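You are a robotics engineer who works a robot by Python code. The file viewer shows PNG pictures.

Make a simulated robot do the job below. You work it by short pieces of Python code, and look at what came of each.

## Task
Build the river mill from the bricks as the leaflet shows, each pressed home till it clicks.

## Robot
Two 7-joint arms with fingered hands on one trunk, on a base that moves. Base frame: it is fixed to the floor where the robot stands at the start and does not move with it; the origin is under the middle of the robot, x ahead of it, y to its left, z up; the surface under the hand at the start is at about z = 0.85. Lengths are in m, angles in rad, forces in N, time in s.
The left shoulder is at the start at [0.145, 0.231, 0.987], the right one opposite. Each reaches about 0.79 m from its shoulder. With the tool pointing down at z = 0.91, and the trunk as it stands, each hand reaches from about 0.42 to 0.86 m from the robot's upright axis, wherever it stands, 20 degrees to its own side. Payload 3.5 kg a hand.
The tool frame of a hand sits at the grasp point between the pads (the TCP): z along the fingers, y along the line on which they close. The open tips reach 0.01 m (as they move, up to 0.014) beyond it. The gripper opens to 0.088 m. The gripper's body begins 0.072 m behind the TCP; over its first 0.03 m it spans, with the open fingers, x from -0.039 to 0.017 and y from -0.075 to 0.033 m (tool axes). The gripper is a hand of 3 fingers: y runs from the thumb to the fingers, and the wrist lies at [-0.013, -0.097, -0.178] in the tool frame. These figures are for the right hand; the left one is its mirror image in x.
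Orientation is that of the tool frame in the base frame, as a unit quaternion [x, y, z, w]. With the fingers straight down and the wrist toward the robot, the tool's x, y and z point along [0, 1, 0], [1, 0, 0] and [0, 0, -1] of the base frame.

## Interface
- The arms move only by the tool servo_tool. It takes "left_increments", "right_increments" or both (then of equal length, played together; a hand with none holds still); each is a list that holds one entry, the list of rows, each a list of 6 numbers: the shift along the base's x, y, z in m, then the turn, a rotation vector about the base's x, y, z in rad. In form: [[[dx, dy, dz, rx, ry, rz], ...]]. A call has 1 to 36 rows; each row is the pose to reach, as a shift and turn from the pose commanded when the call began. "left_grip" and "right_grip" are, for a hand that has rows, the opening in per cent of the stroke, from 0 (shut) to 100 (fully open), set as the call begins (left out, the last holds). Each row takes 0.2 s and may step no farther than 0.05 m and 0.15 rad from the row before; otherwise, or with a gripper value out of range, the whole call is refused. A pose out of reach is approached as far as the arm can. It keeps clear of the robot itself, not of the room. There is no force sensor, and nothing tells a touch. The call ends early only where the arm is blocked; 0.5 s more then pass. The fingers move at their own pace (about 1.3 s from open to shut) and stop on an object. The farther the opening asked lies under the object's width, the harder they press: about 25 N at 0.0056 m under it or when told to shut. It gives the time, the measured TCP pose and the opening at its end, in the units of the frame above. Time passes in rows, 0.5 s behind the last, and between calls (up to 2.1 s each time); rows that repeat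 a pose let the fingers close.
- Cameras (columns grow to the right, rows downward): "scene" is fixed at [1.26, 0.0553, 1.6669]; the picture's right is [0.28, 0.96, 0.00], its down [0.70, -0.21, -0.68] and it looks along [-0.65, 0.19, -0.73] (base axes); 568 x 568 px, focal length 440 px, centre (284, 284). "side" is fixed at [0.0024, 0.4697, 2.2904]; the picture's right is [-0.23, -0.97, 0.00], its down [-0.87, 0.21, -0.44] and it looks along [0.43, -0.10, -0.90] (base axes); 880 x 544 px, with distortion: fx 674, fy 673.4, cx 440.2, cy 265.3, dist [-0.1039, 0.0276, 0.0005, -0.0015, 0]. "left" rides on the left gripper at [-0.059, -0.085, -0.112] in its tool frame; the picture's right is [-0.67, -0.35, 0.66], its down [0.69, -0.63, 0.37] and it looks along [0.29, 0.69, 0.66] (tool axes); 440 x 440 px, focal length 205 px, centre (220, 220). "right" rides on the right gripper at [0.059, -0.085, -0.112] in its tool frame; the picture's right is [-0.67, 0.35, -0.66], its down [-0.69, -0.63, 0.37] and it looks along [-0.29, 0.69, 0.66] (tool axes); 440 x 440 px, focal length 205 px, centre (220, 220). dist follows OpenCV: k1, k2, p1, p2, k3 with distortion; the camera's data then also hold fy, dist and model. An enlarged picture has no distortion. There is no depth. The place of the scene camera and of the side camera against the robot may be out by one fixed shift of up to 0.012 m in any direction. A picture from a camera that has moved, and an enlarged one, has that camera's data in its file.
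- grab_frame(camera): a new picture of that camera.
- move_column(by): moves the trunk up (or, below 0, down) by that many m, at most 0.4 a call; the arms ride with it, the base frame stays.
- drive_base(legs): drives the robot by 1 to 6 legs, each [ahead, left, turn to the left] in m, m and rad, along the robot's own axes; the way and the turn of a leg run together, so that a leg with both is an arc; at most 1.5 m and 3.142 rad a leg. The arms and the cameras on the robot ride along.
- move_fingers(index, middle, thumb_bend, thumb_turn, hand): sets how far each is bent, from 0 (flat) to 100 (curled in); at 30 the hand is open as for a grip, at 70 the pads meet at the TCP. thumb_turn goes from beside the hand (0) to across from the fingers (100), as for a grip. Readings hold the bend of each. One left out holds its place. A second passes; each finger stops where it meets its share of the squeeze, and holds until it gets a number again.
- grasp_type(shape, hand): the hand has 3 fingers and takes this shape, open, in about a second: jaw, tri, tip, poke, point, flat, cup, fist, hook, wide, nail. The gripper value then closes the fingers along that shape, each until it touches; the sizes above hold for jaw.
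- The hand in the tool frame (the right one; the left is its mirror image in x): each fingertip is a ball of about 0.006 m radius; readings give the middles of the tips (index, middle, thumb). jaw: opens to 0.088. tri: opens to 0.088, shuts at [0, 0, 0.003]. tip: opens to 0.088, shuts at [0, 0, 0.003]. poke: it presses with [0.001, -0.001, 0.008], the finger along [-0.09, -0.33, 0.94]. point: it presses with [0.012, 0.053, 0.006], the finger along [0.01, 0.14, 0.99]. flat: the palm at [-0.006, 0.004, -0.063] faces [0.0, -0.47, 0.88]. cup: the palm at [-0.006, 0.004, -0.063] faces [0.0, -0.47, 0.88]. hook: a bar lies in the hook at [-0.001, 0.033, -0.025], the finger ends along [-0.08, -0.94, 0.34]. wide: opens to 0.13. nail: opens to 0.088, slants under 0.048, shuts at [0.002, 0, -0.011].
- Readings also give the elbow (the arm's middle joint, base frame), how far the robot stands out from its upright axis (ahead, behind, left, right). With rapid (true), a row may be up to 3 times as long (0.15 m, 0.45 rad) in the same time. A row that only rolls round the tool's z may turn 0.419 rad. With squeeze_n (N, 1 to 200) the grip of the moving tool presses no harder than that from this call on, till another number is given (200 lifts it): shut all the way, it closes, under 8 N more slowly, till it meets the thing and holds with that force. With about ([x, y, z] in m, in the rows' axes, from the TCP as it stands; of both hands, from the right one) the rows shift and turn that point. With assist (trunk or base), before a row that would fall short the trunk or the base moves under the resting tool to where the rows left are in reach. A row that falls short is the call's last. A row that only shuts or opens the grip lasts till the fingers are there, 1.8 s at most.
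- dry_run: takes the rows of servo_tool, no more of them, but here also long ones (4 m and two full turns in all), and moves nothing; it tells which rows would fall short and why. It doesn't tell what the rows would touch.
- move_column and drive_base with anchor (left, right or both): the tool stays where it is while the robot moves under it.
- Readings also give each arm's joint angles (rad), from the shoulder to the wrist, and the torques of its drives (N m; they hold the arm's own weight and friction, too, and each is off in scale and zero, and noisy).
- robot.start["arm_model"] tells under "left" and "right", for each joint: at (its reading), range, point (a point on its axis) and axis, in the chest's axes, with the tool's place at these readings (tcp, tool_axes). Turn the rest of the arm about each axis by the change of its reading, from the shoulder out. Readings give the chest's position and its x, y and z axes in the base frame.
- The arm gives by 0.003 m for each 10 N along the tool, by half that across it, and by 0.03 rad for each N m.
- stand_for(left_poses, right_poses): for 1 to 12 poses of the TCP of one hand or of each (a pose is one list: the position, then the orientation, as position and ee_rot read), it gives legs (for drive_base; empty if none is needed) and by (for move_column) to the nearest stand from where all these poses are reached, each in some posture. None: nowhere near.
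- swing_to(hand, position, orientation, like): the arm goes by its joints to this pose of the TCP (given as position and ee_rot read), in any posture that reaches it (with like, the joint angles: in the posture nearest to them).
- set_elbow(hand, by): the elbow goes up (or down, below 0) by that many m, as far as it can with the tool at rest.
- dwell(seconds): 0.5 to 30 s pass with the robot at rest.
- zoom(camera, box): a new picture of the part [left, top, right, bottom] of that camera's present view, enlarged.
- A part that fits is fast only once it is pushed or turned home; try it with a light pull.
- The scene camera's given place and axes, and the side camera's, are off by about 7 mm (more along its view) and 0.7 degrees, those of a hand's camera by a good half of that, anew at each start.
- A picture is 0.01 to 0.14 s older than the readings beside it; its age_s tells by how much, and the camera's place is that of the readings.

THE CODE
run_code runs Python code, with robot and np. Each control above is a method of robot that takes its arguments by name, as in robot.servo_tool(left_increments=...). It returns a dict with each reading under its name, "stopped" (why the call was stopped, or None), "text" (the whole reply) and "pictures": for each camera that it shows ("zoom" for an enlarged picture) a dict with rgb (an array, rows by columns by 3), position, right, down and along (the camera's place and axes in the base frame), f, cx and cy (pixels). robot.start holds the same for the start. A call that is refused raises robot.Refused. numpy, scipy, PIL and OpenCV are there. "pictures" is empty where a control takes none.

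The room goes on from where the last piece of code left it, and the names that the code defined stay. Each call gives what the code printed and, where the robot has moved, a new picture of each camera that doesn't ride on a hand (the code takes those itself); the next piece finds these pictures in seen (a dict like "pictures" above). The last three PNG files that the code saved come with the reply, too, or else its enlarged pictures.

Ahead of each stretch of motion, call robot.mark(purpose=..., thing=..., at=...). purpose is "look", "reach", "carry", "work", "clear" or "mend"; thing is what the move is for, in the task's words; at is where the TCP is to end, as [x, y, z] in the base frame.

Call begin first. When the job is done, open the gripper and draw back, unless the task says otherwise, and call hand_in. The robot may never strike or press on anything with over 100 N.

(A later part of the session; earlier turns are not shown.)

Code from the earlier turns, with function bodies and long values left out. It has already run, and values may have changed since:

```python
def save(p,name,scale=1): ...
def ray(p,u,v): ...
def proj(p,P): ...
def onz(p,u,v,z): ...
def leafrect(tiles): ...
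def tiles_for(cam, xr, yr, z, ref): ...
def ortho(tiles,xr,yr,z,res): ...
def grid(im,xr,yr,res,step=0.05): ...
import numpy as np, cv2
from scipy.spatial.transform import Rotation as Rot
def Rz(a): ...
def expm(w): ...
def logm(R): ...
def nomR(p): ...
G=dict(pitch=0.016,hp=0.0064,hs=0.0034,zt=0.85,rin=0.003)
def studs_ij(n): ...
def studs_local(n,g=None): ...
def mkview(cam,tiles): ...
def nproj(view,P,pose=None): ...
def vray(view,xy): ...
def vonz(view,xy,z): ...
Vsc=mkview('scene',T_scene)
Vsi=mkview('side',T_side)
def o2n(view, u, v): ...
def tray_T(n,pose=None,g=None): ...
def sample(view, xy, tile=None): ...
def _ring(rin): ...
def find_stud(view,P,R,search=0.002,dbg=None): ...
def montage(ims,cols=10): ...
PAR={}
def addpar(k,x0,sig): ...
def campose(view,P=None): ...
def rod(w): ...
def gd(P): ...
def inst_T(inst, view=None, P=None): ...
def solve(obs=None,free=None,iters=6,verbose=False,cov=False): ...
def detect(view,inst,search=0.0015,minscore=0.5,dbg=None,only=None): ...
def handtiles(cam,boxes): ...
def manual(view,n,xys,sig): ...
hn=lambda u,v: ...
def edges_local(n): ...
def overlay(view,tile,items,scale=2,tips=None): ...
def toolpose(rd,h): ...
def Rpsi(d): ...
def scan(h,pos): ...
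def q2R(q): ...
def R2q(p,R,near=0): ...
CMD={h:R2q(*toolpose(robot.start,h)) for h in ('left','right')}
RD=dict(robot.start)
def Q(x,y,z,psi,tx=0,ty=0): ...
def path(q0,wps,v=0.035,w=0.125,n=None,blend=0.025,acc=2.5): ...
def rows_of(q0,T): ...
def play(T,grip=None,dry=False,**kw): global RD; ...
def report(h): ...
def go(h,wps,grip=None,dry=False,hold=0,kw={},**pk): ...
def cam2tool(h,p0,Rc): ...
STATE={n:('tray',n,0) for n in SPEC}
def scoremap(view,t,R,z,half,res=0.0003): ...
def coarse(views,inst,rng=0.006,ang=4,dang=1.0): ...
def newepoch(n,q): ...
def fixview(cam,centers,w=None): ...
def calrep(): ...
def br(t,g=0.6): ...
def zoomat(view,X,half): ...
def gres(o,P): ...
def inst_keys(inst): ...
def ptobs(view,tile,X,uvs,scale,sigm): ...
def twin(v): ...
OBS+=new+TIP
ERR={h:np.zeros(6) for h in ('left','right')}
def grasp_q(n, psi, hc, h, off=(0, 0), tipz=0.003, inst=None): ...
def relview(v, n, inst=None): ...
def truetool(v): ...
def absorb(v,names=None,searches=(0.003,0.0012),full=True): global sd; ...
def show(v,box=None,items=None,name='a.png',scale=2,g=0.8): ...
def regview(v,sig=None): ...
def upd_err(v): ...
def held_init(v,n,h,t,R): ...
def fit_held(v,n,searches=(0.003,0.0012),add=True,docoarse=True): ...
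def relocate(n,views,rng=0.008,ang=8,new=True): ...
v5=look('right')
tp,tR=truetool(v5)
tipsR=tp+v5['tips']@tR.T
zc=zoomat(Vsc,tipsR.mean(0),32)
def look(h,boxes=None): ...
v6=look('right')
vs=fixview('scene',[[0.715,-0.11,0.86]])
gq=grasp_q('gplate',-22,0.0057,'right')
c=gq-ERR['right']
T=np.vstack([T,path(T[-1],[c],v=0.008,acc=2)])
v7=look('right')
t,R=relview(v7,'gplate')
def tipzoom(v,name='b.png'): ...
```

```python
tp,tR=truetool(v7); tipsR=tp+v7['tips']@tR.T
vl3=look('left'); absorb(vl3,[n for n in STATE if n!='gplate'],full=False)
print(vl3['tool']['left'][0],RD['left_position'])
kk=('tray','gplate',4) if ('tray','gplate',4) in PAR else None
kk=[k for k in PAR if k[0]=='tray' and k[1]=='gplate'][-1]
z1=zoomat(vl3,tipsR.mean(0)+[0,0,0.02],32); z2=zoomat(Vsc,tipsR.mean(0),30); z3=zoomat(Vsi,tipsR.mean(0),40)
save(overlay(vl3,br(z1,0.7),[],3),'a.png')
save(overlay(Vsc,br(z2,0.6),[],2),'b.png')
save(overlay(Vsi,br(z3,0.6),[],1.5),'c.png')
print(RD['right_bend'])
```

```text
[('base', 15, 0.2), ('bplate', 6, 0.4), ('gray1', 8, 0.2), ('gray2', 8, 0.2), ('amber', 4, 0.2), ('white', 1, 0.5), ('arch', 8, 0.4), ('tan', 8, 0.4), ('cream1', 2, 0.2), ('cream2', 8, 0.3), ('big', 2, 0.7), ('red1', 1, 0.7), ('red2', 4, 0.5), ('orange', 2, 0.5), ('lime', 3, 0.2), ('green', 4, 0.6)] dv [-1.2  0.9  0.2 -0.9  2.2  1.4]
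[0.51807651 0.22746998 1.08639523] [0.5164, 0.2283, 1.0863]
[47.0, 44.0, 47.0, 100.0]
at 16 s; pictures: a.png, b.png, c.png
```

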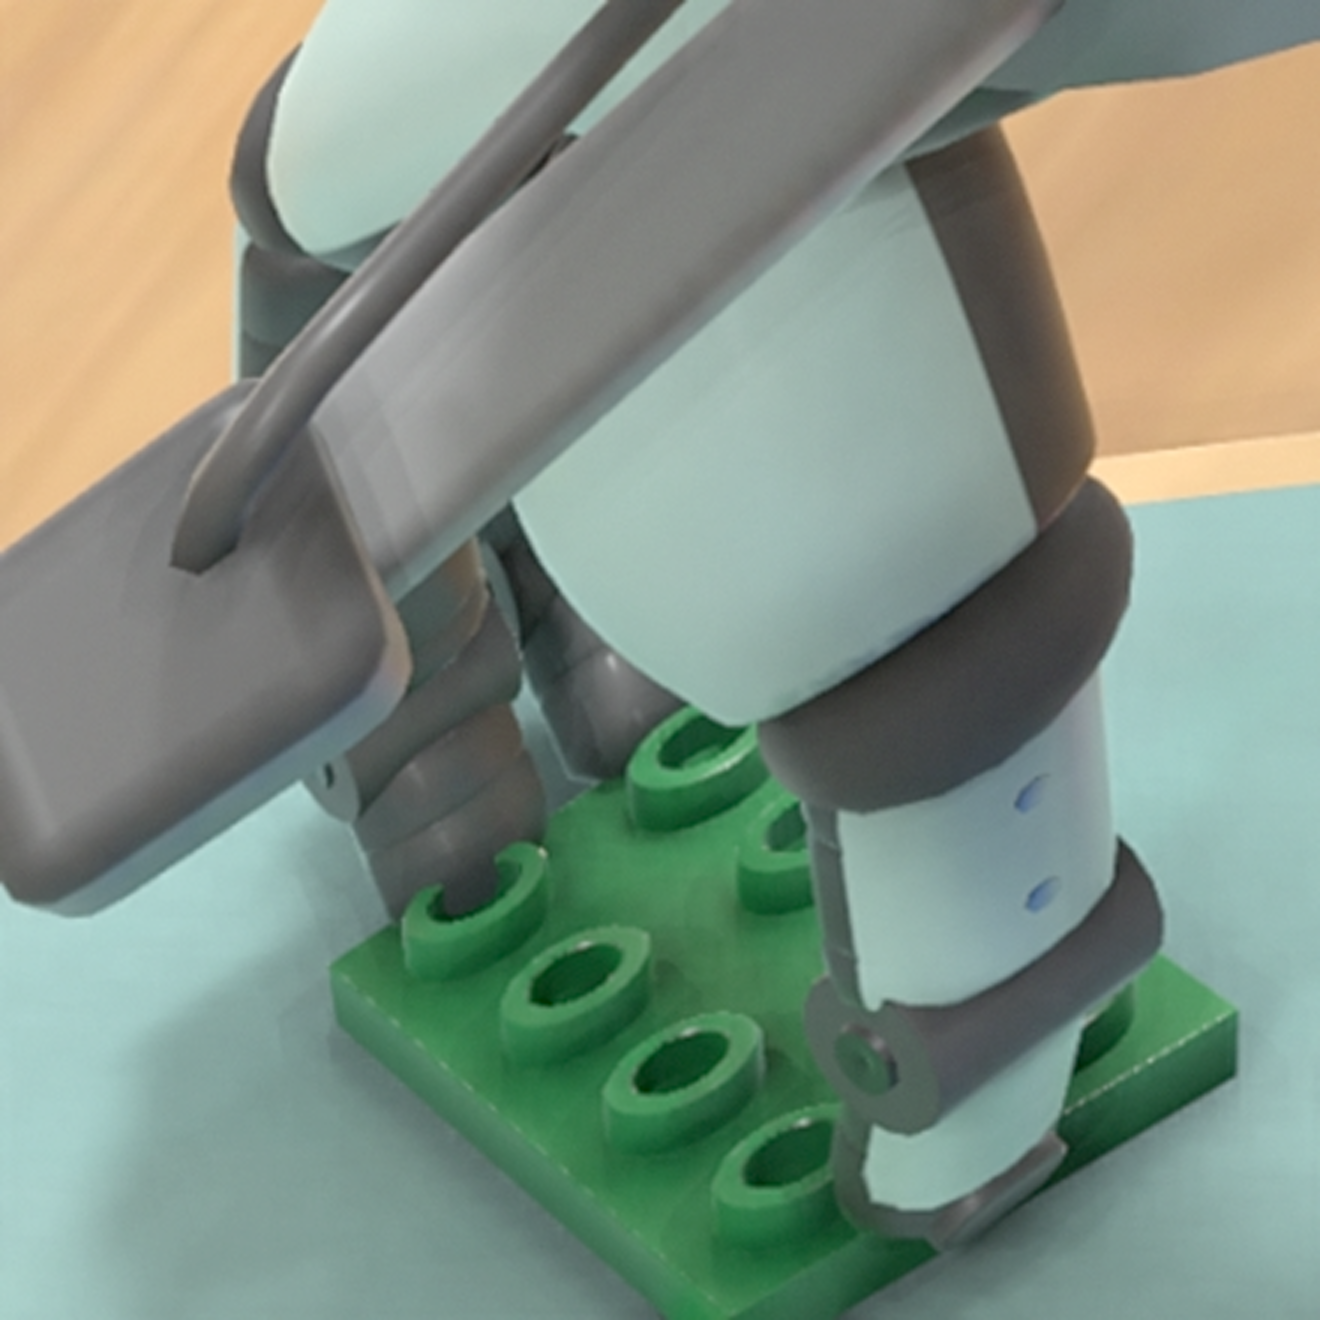

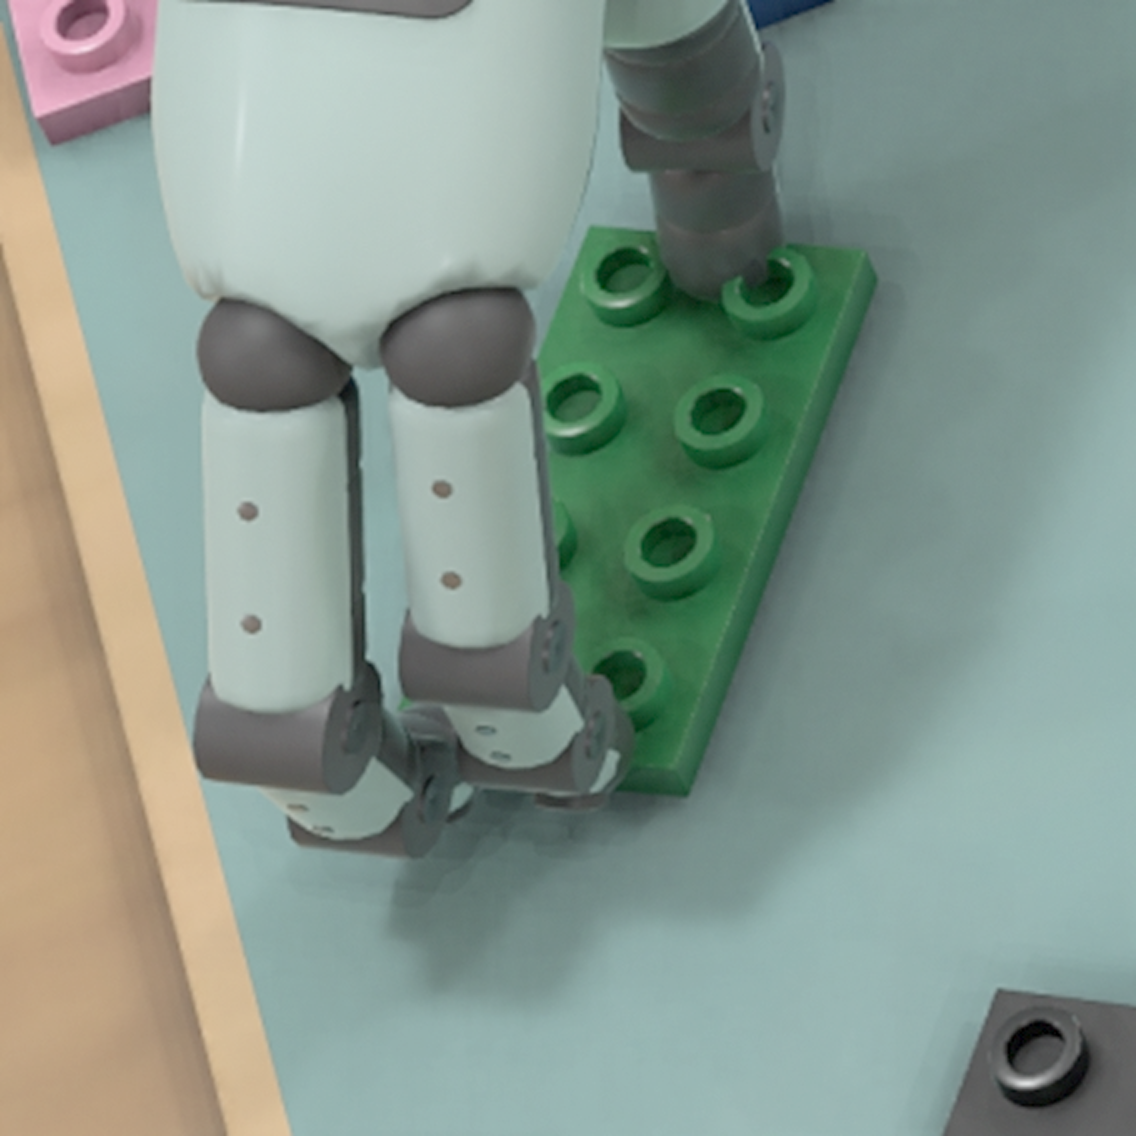

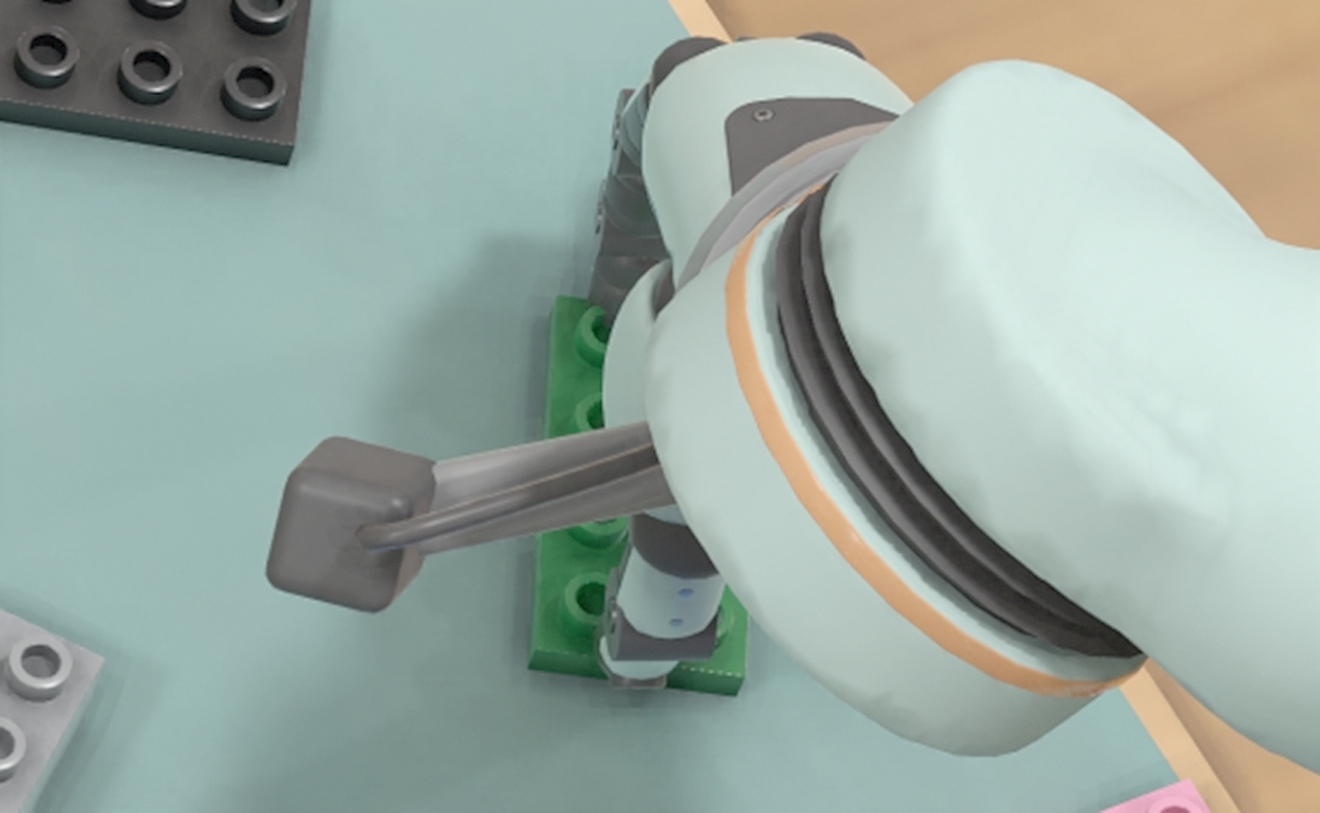

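```python
c=CMD['right'].copy()
robot.mark(purpose='mend',thing='green 2x4 plate',at=(c[:3]+ERR['right'][:3]).tolist())
r=play({'right':np.array([c+[0,0,z,0,0,0] for z in (0.004,0.006,0.006,0.003,0.0003)])},{'right':82}); print(RD['right_joint torques'])
STATE['gplate']=kk
v8=look('right'); absorb(v8,[n for n in STATE if n!='gplate'],full=False); vs=fixview('scene',[inst_T(kk)[0]])
relocate('gplate',[v8,vs]); print('err',((R2q(*truetool(v8))-CMD['right'])*1e3).round(1))
t,R=relview(v8,'gplate'); print('plate in tool',(t*1e3).round(1),R.round(3)); tipzoom(v8)
```

```text
right t 17.7 pos [ 0.7219 -0.1159  0.8684] psi -22.6 err mm [-1.6 -2.6  1. ] mrad [-2.  0. -2.] gap 0.073 tips [[4.8, 43.2, 4.1], [-8.4, 41.7, 3.4], [-0.8, -43.0, 2.2]]
[14.21, 1.92, 5.38, -2.1, -0.15, 0.06, 0.15]
[('base', 6, 0.4), ('gray1', 1, 0.3), ('pink', 4, 0.3), ('black', 8, 0.3), ('lime', 4, 0.3)] dv [ 0.3  0.3  0.6  0.2 -0.8  0.7]
gplate coarse [ 1.1433e+00 -3.0000e-04  0.0000e+00  0.0000e+00] [('right', 7, np.float64(0.3)), ('scene', 6, np.float64(0.4))] [ 0.7203 -0.1148 -0.3865]
err [-2.1 -1.3 -0.5 -1.2 -1.2 -2. ]
plate in tool [-0.6 -0.8  9.1] [[ 0.007  1.    -0.002]
 [ 1.    -0.007 -0.001]
 [-0.001 -0.002 -1.   ]]
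at 18 s; pictures: scene, side, b.png
```

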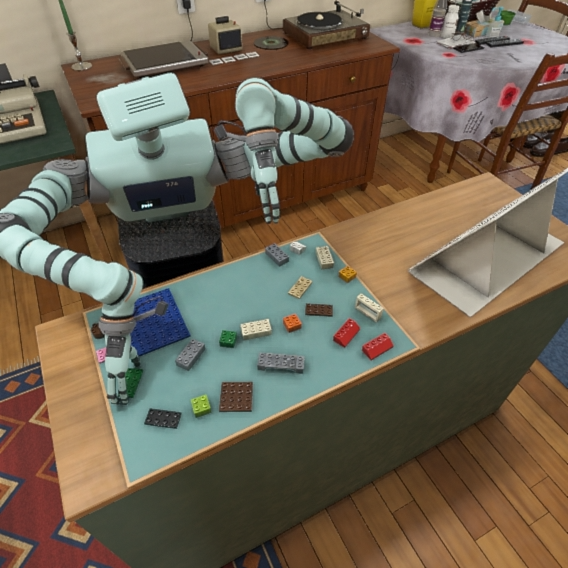

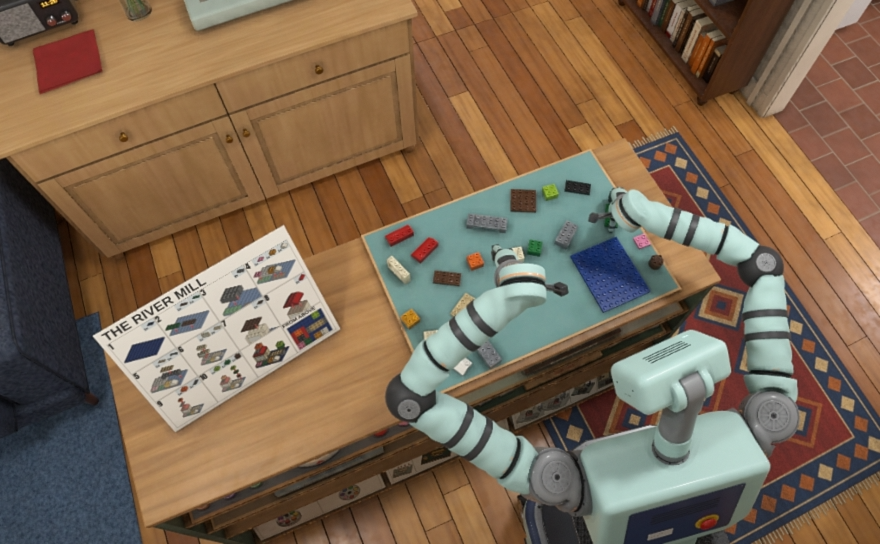

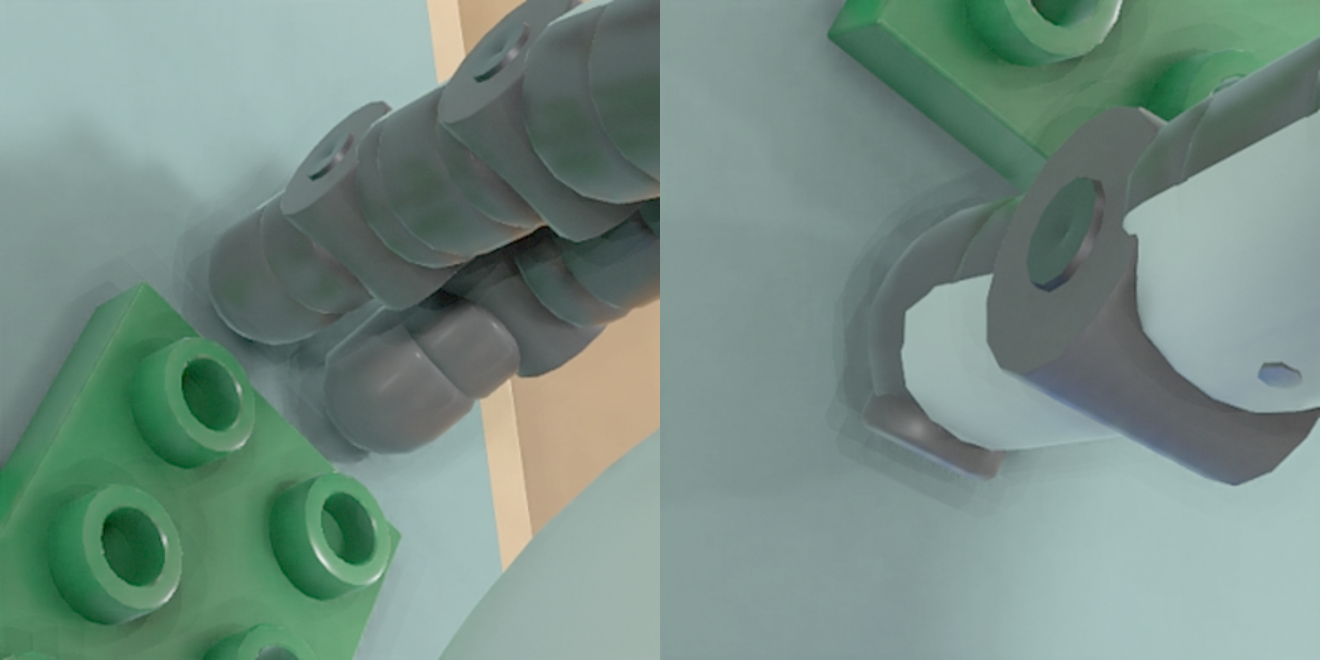

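```python
r=go('right',[CMD['right']],grip=71,n=1,hold=1,kw=dict(squeeze_n=2)); print(RD['right_joint torques'],RD['right_bend'])
v9=look('right'); absorb(v9,[n for n in STATE if n!='gplate'],full=False); print('err',((R2q(*truetool(v9))-CMD['right'])*1e3).round(1))
t,R=relview(v9,'gplate'); print(t); held_init(v9,'gplate','right',t,R); o=fit_held(v9,'gplate')
tipzoom(v9); show(v9);
```

```text
right t 18.6 pos [ 0.7219 -0.1157  0.8683] psi -22.6 err mm [-1.6 -2.4  0.9] mrad [-2.  0. -2.] gap 0.0626 tips [[5.5, 38.0, 4.5], [-9.2, 38.3, 3.5], [0.6, -38.5, 2.4]]
[14.19, 2.18, 5.57, -2.11, -0.23, 0.03, 0.15] [41.0, 41.0, 42.0, 99.0]
[('base', 6, 0.5), ('gray1', 1, 0.2), ('pink', 4, 0.3), ('black', 8, 0.5), ('lime', 4, 0.3)] dv [ 0.4  0.3  0.6  0.2 -0.8  0.7]
err [-2.1 -1.1 -0.7 -0.8 -0.3 -1.8]
[-0.00078914 -0.00073484  0.00890906]
gplate in hand: n 7 res [0.4 0.5 0.5 0.6 0.4 0.4 0.4] t [-0.69 -0.53  8.77] rot deg [ 0.18 -0.04  0.15] sd [0.25 0.36 0.43] [0.29 0.33 0.13]
at 19 s; pictures: scene, side, b.png, a.png
```

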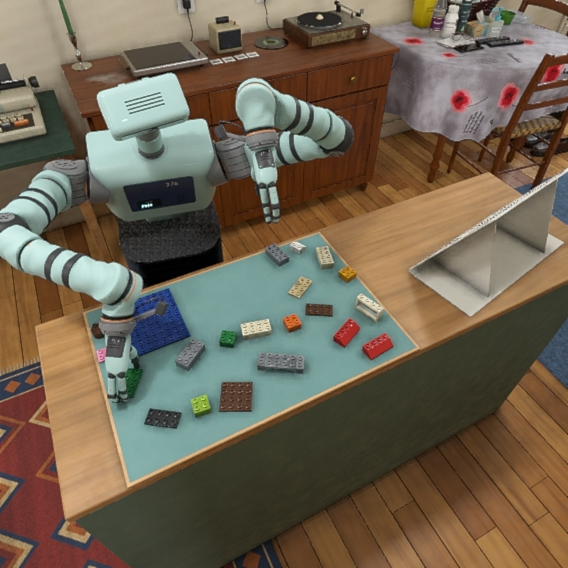

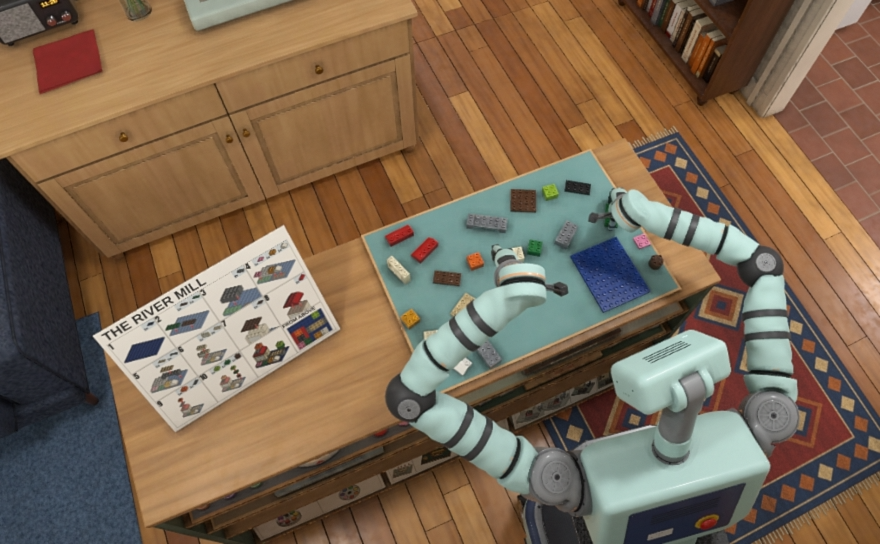

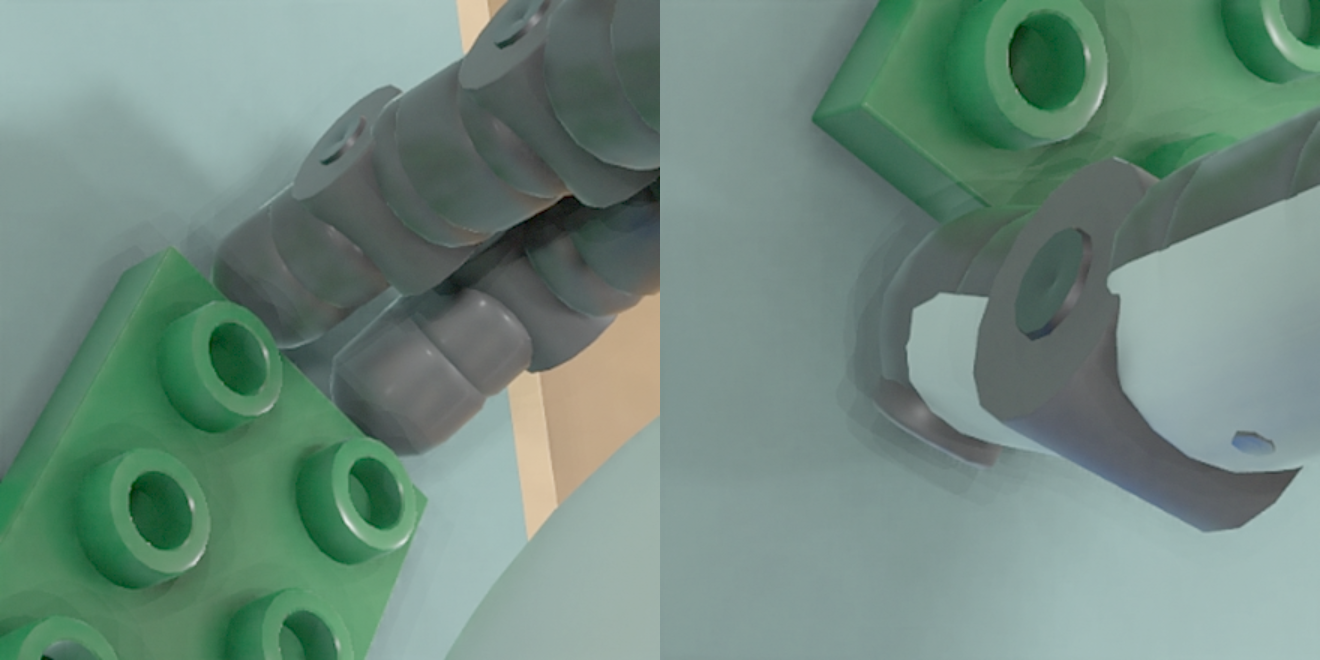

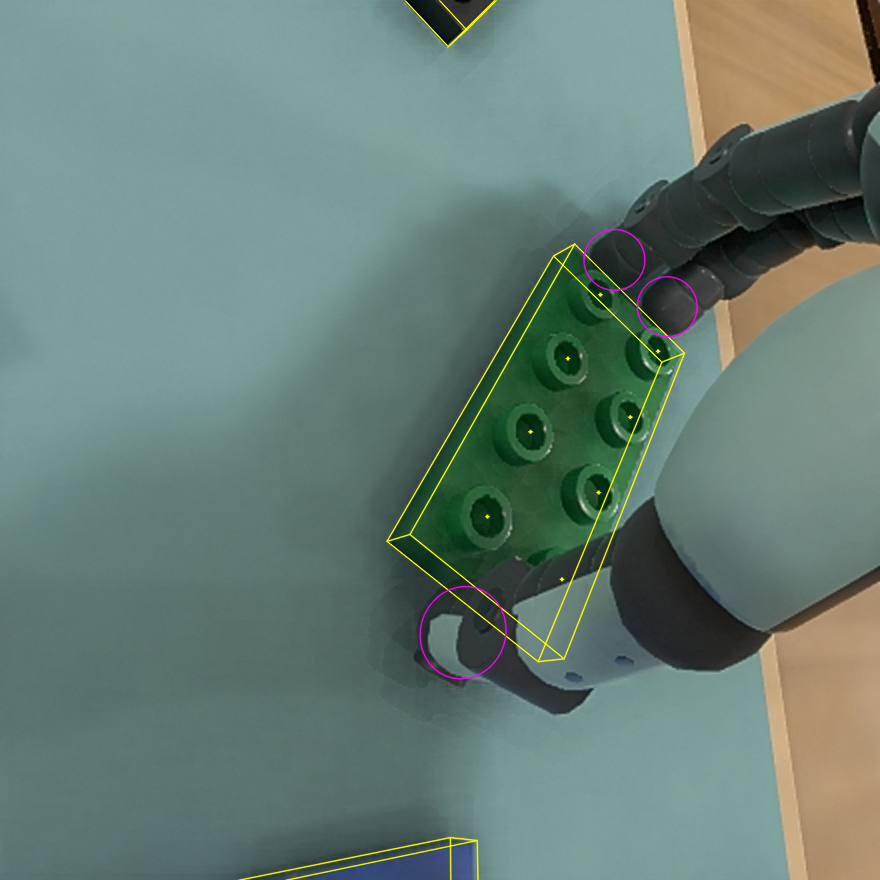

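```python
r=go('right',[CMD['right']],grip=65,n=1,hold=2,kw=dict(squeeze_n=2)); print(RD['right_joint torques'],RD['right_bend'])
v10=look('right'); absorb(v10,[n for n in STATE if n!='gplate'],full=False); print('err',((R2q(*truetool(v10))-CMD['right'])*1e3).round(1))
o=fit_held(v10,'gplate')
tipzoom(v10)
```

```text
right t 19.7 pos [ 0.7223 -0.1151  0.8697] psi -22.6 err mm [-1.2 -1.8  2.3] mrad [-2.  0. -2.] gap 0.056 tips [[5.3, 35.6, 2.5], [-8.9, 35.5, 2.4], [-0.4, -33.0, 2.6]]
[11.39, 1.25, 3.85, -1.29, 0.25, 0.29, 0.09] [43.0, 44.0, 46.0, 99.0]
[('base', 7, 0.4), ('gray1', 1, 0.1), ('pink', 4, 0.3), ('black', 8, 0.4), ('lime', 4, 0.4)] dv [-0.7  0.2 -0.6 -0.5  0.1 -0.5]
err [-2.3 -1.1  1.2  1.3  2.8 -1.9]
gplate in hand: n 7 res [0.2 0.5 0.4 0.5 0.4 0.1 0.2] t [-0.82 -0.08 10.89] rot deg [-0.19 -0.1   0.12] sd [0.25 0.36 0.44] [0.3  0.34 0.13]
at 20 s; pictures: scene, side, b.png
```

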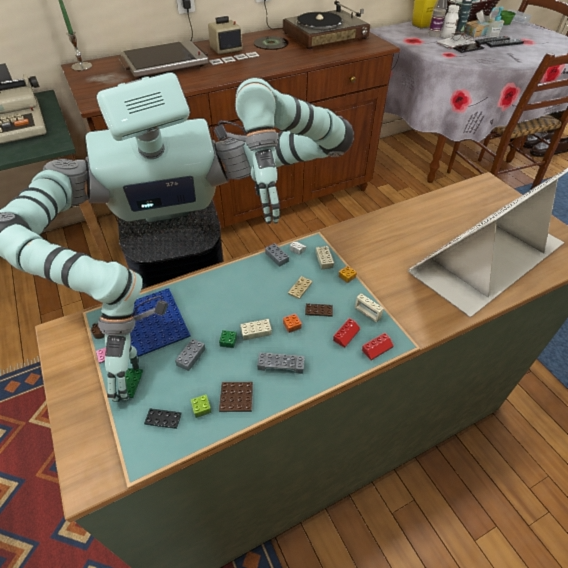

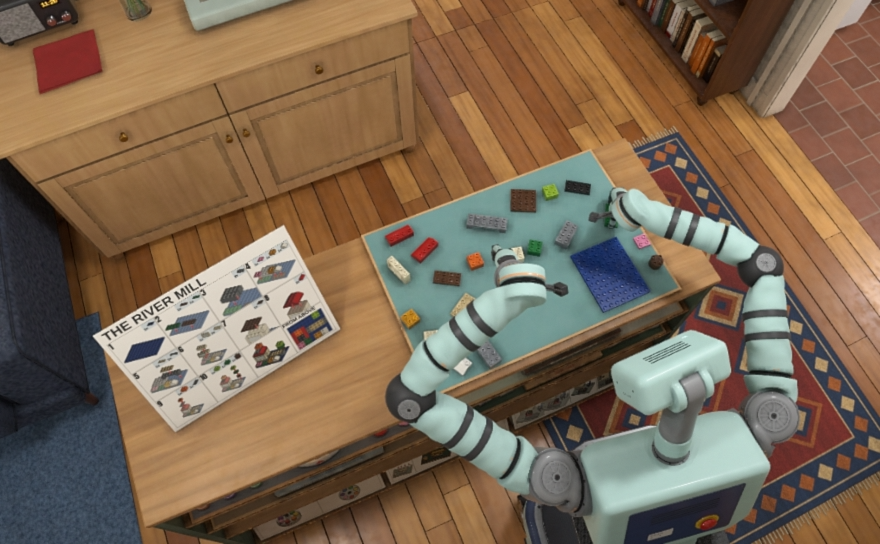

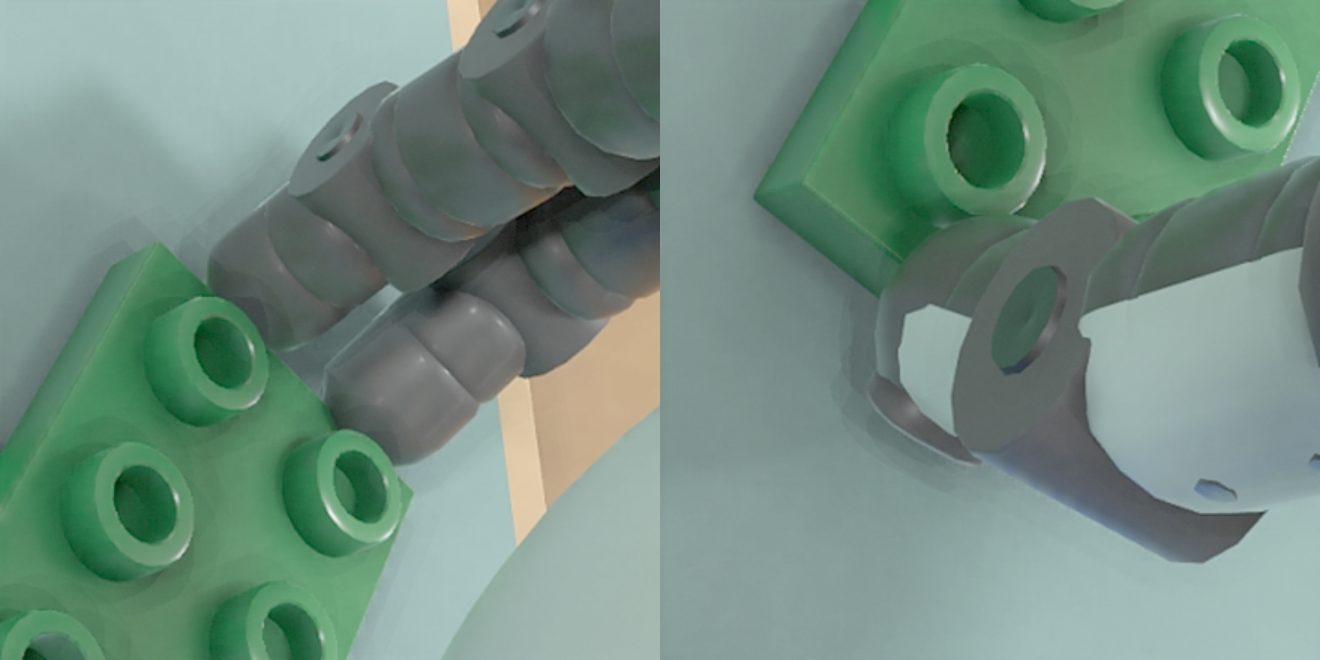

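```python
r=go('right',[CMD['right']+[0,0,-0.004,0,0,0]],n=2); print(RD['right_joint torques'],RD['right_bend'])
v11=look('right'); absorb(v11,[n for n in STATE if n!='gplate'],full=False); print('err',((R2q(*truetool(v11))-CMD['right'])*1e3).round(1))
o=fit_held(v11,'gplate'); t,R=inst_T(STATE['gplate'],v11); print('plate world',t,G['zt'])
tipzoom(v11)
tp,tR=truetool(v11); tipsR=tp+v11['tips']@tR.T
z1=zoomat(vl3,tipsR.mean(0)+[0,0,0.01],32); z2=zoomat(Vsc,tipsR.mean(0),30)
save(np.hstack([overlay(vl3,br(z1,0.7),[],2),cv2.resize(br(z2,0.6)['rgb'],(880,880))]),'a.png')
```

```text
right t 20.6 pos [ 0.7212 -0.1161  0.8676] psi -22.6 err mm [-2.3 -2.8  4.2] mrad [-2. -2. -2.] gap 0.0571 tips [[5.0, 35.3, 3.7], [-8.9, 35.5, 2.4], [0.0, -35.0, 2.8]]
[9.33, 0.5, 2.88, -0.81, 0.63, 0.5, 0.07] [43.0, 44.0, 44.0, 99.0]
[('base', 7, 0.3), ('gray1', 1, 0.1), ('pink', 4, 0.3), ('black', 8, 0.4), ('lime', 4, 0.2)] dv [-0.4  1.8 -0.5  1.8 -0.1 -0.9]
err [-2.8 -1.7  3.2  0.2  0.1 -1.7]
gplate in hand: n 7 res [0.1 0.4 0.3 0.1 0.3 0.6 0.3] t [ 0.04 -0.02  8.69] rot deg [ 0.07 -0.09  0.11] sd [0.24 0.36 0.43] [0.29 0.33 0.13]
plate world [ 0.72060939 -0.11488023  0.8579032 ] 0.8577835261326062
at 21 s; pictures: scene, side, b.png, a.png
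```

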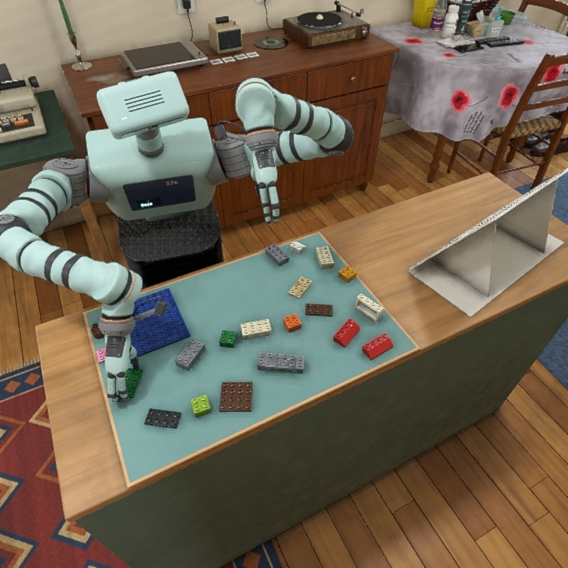

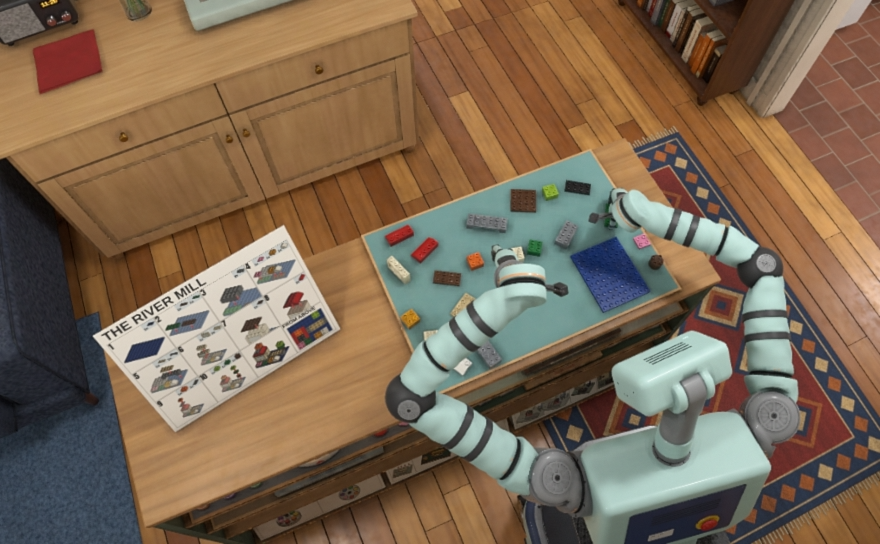

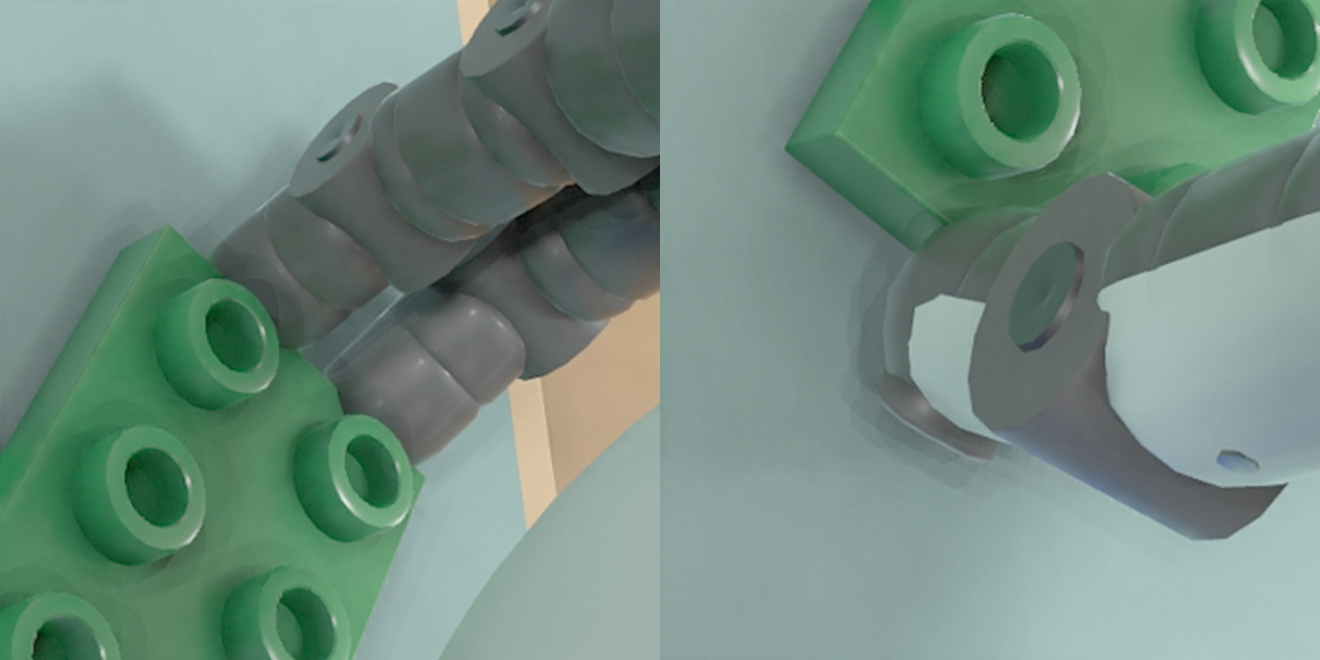

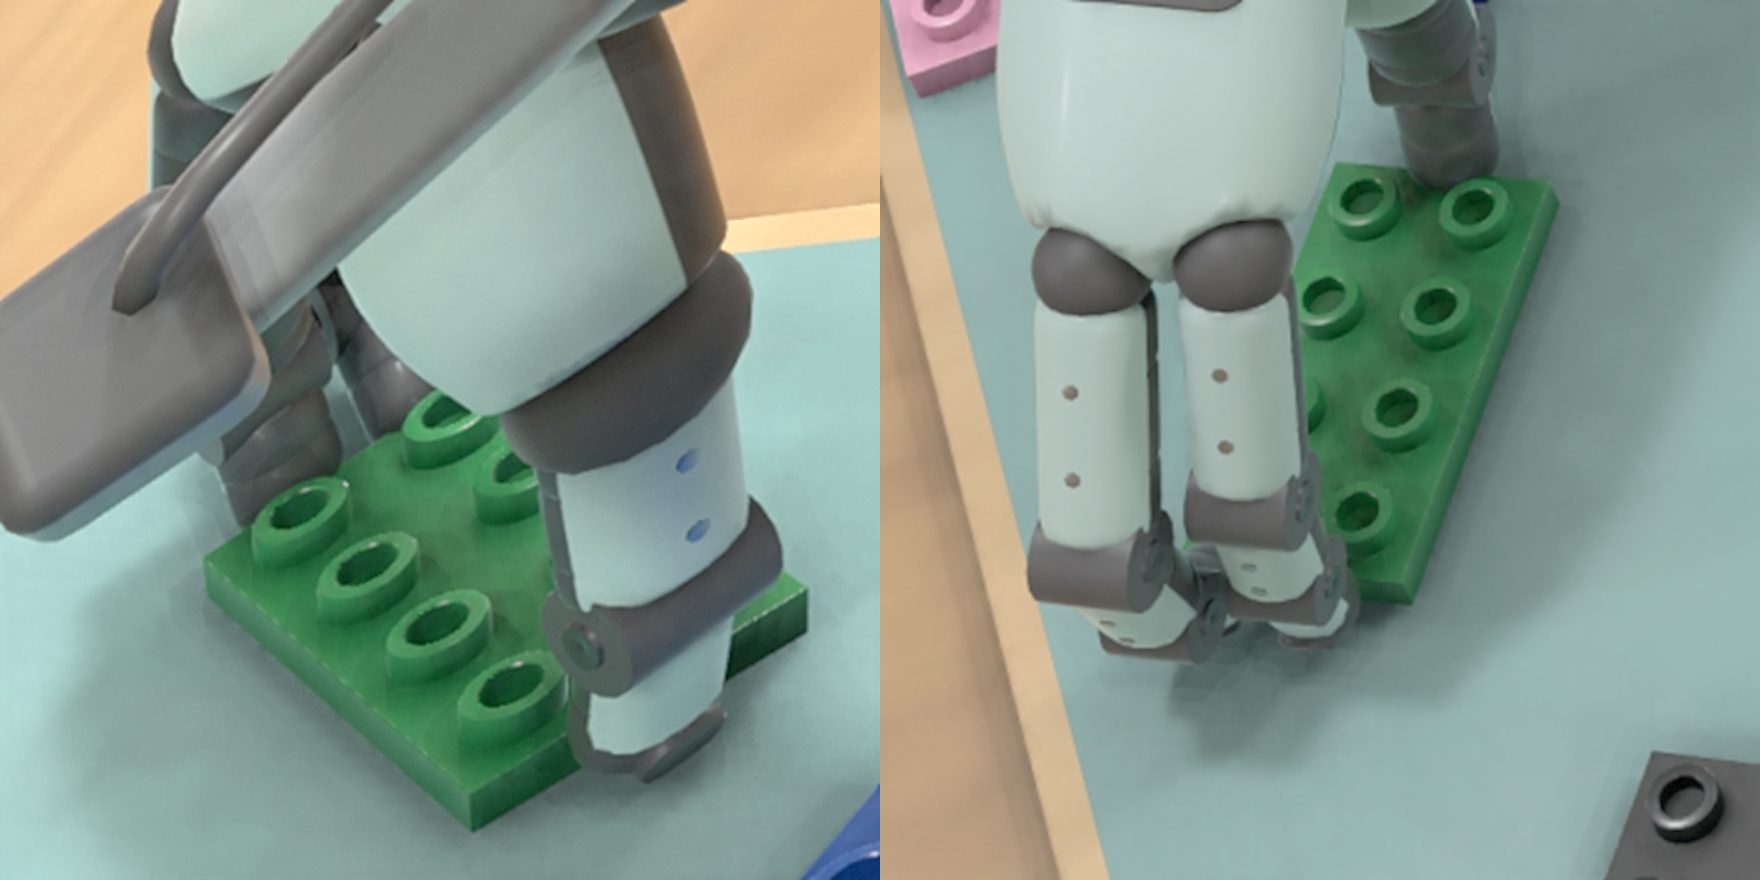

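```python
c=CMD['right'].copy()
robot.mark(purpose='carry',thing='green 2x4 plate',at=(c[:3]+ERR['right'][:3]+[0,0,0.02]).tolist())
r=play({'right':np.array([c+[0,0,z,0,0,0] for z in (0.004,0.010,0.016,0.019)])}); print(RD['right_joint torques'],RD['right_bend'])
v12=look('right'); absorb(v12,[n for n in STATE if n!='gplate'],full=False); print('err',((R2q(*truetool(v12))-CMD['right'])*1e3).round(1))
tipzoom(v12); show(v12);
```

```text
right t 21.9 pos [ 0.7236 -0.1147  0.8825] psi -22.6 err mm [ 0.1 -1.4  0.1] mrad [-1. -1. -2.] gap 0.057 tips [[5.0, 35.3, 3.7], [-8.9, 34.7, 3.8], [-0.6, -35.7, 2.2]]
[15.62, 2.51, 6.18, -2.0, -0.31, -0.11, 0.15] [44.0, 43.0, 45.0, 99.0]
[('base', 7, 0.5), ('gray1', 1, 0.1), ('pink', 4, 0.2), ('black', 8, 0.3), ('lime', 4, 0.3)] dv [ 2.   0.7 -0.7  1.   0.6 -0.6]
err [-2.1 -0.3 -1.7 -0.2  1.1 -1.7]
at 22 s; pictures: scene, side, b.png, a.png
```

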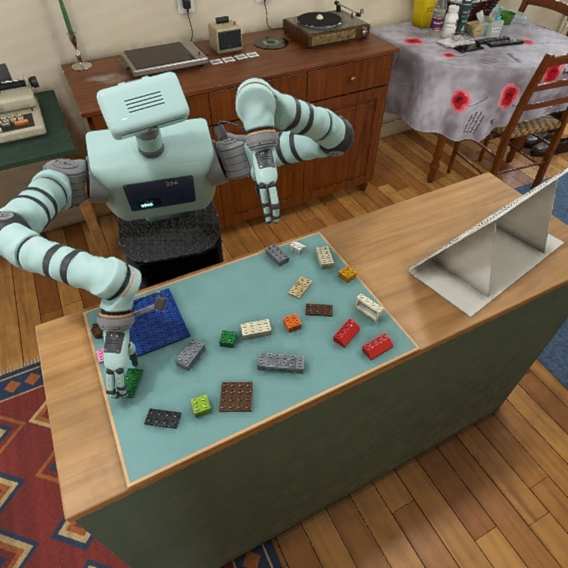

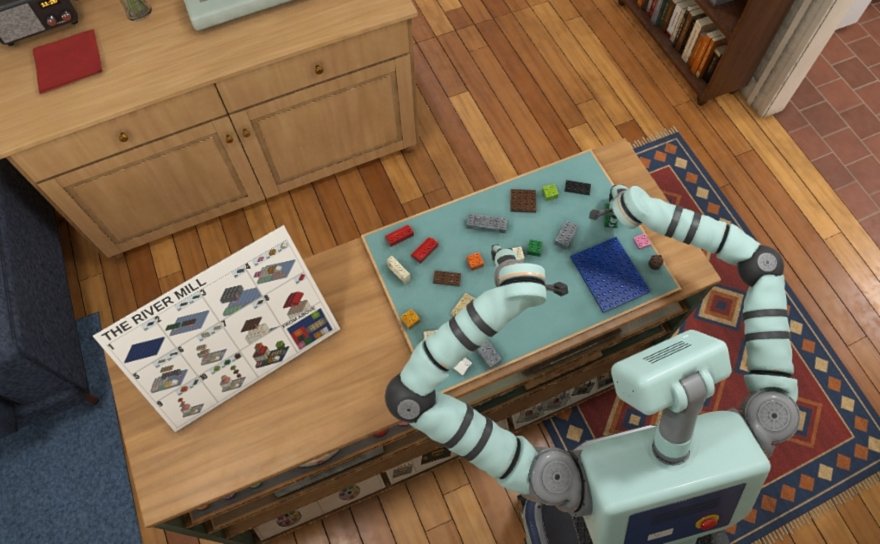

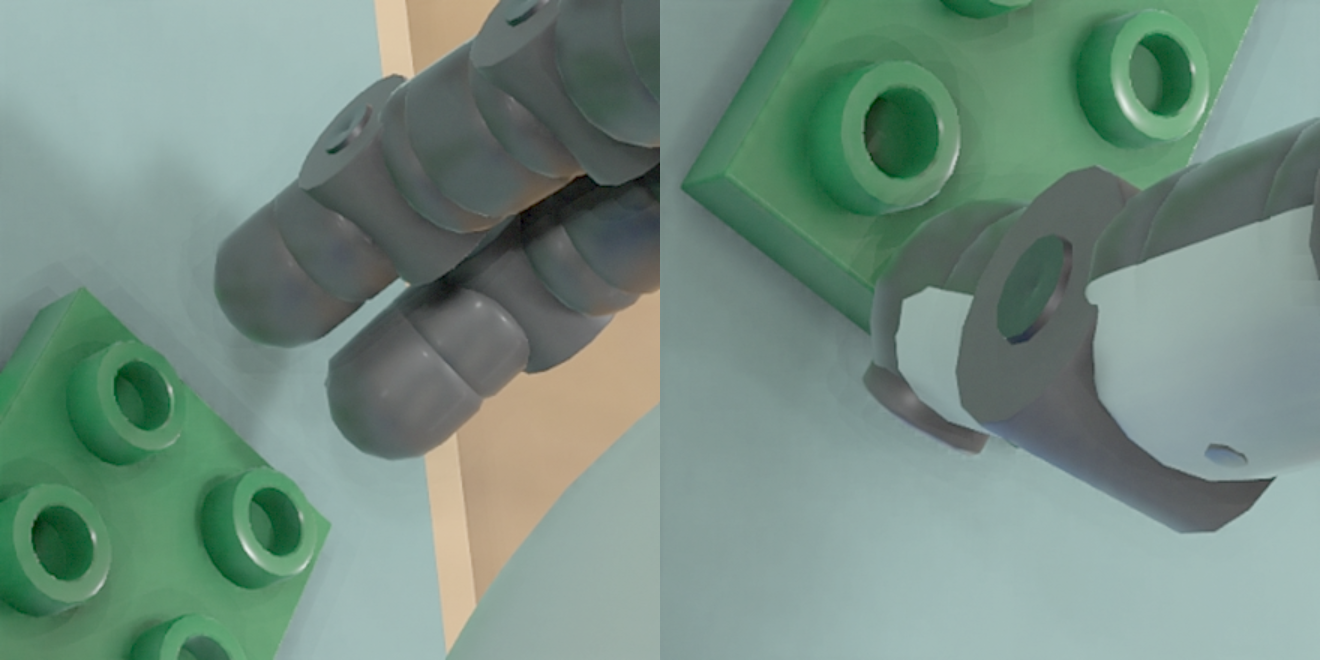

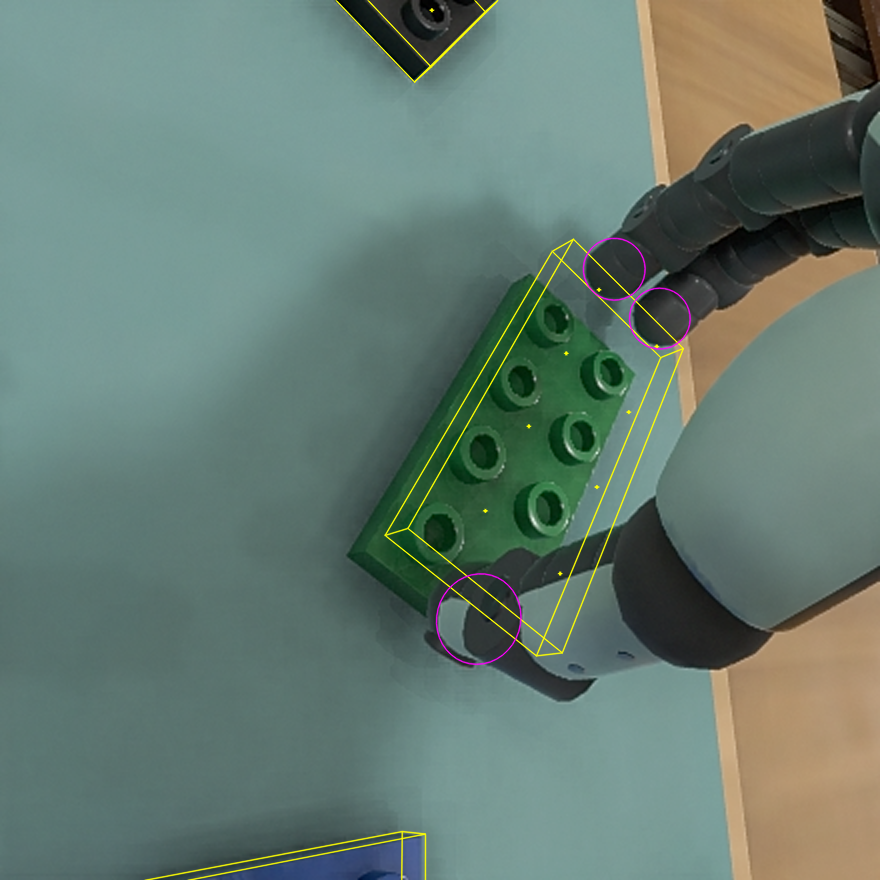

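```python
STATE['gplate']=[k for k in PAR if k[0]=='tray' and k[1]=='gplate'][-1]
vs=fixview('scene',[inst_T(STATE['gplate'])[0]]); relocate('gplate',[v12,vs])
def dry(h,wps,**pk):
    T=path(CMD[h],wps,n=pk.pop('n',20),**pk); r=robot.dry_run(**{h+'_increments':[rows_of(CMD[h],T)]}); t=r.get(h+' hand would fall short','ok'); return t
for ps in (-112,68):
    print(ps,dry('right',[Q(0.72,-0.115,0.90,ps),Q(0.72,-0.115,0.855,ps)]))
    print('left',dry('left',[Q(0.72,-0.115,0.95,ps),Q(0.72,-0.115,0.855,ps)]))
def pose7(q): return [float(x) for x in np.r_[q[:3],Rot.from_matrix(q2R(q)).as_quat()]]
for ps in (-112,68):
    print(robot.stand_for(right_poses=[pose7(Q(0.72,-0.115,0.855,ps))])['text'])
```

```text
gplate coarse [1.1166e+00 3.0000e-04 0.0000e+00 0.0000e+00] [('right', 7, np.float64(0.3)), ('scene', 6, np.float64(0.3))] [ 0.7205 -0.1148 -0.3864]
-112 row 13, 14, 15, 16, 17, 18, 19, 20 (row 13: the arm is stretched; short by 0.002 m and 0.122 rad; no clear posture reaches the last pose from here; it does with the base 0.1 m ahead and 0.0 to the left; it does with the tool turned by [0.209, -0.489, 0.0] rad about the base axes; with assist the robot looks for a place from which the rows are in reach)
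left row 12, 13, 14, 15, 16, 17, 18, 19, 20 (row 12: the arm would meet the other arm; short by 0.017 m and 0.087 rad; no clear posture reaches the last pose from here; it does with the base 0.141 m ahead and -0.141 to the left; with assist the robot looks for a place from which the rows are in reach)
68 row 11, 12, 13, 14, 15, 16, 17, 18, 19, 20 (row 11: joint 7 at its end (1 is at the shoulder); short by 0.002 m and 0.14 rad; another posture of the arm reaches the last pose; with assist the robot looks for a place from which the rows are in reach)
left row 11, 12, 13, 14, 15, 16, 17, 18, 19, 20 (row 11: the arm would meet the other arm; short by 0.011 m and 0.035 rad; no clear posture reaches the last pose from here; it does with the base 0.141 m ahead and -0.141 to the left; with assist the robot looks for a place from which the rows are in reach)
legs: [[0.15, 0.0, 0.0], [0.0, 0.0, 0.262]]
by: 0.0
legs: [[0.15, 0.0, 0.0]]
by: 0.0
at 22 s; pictures: scene, side, 396_zoom.png
```

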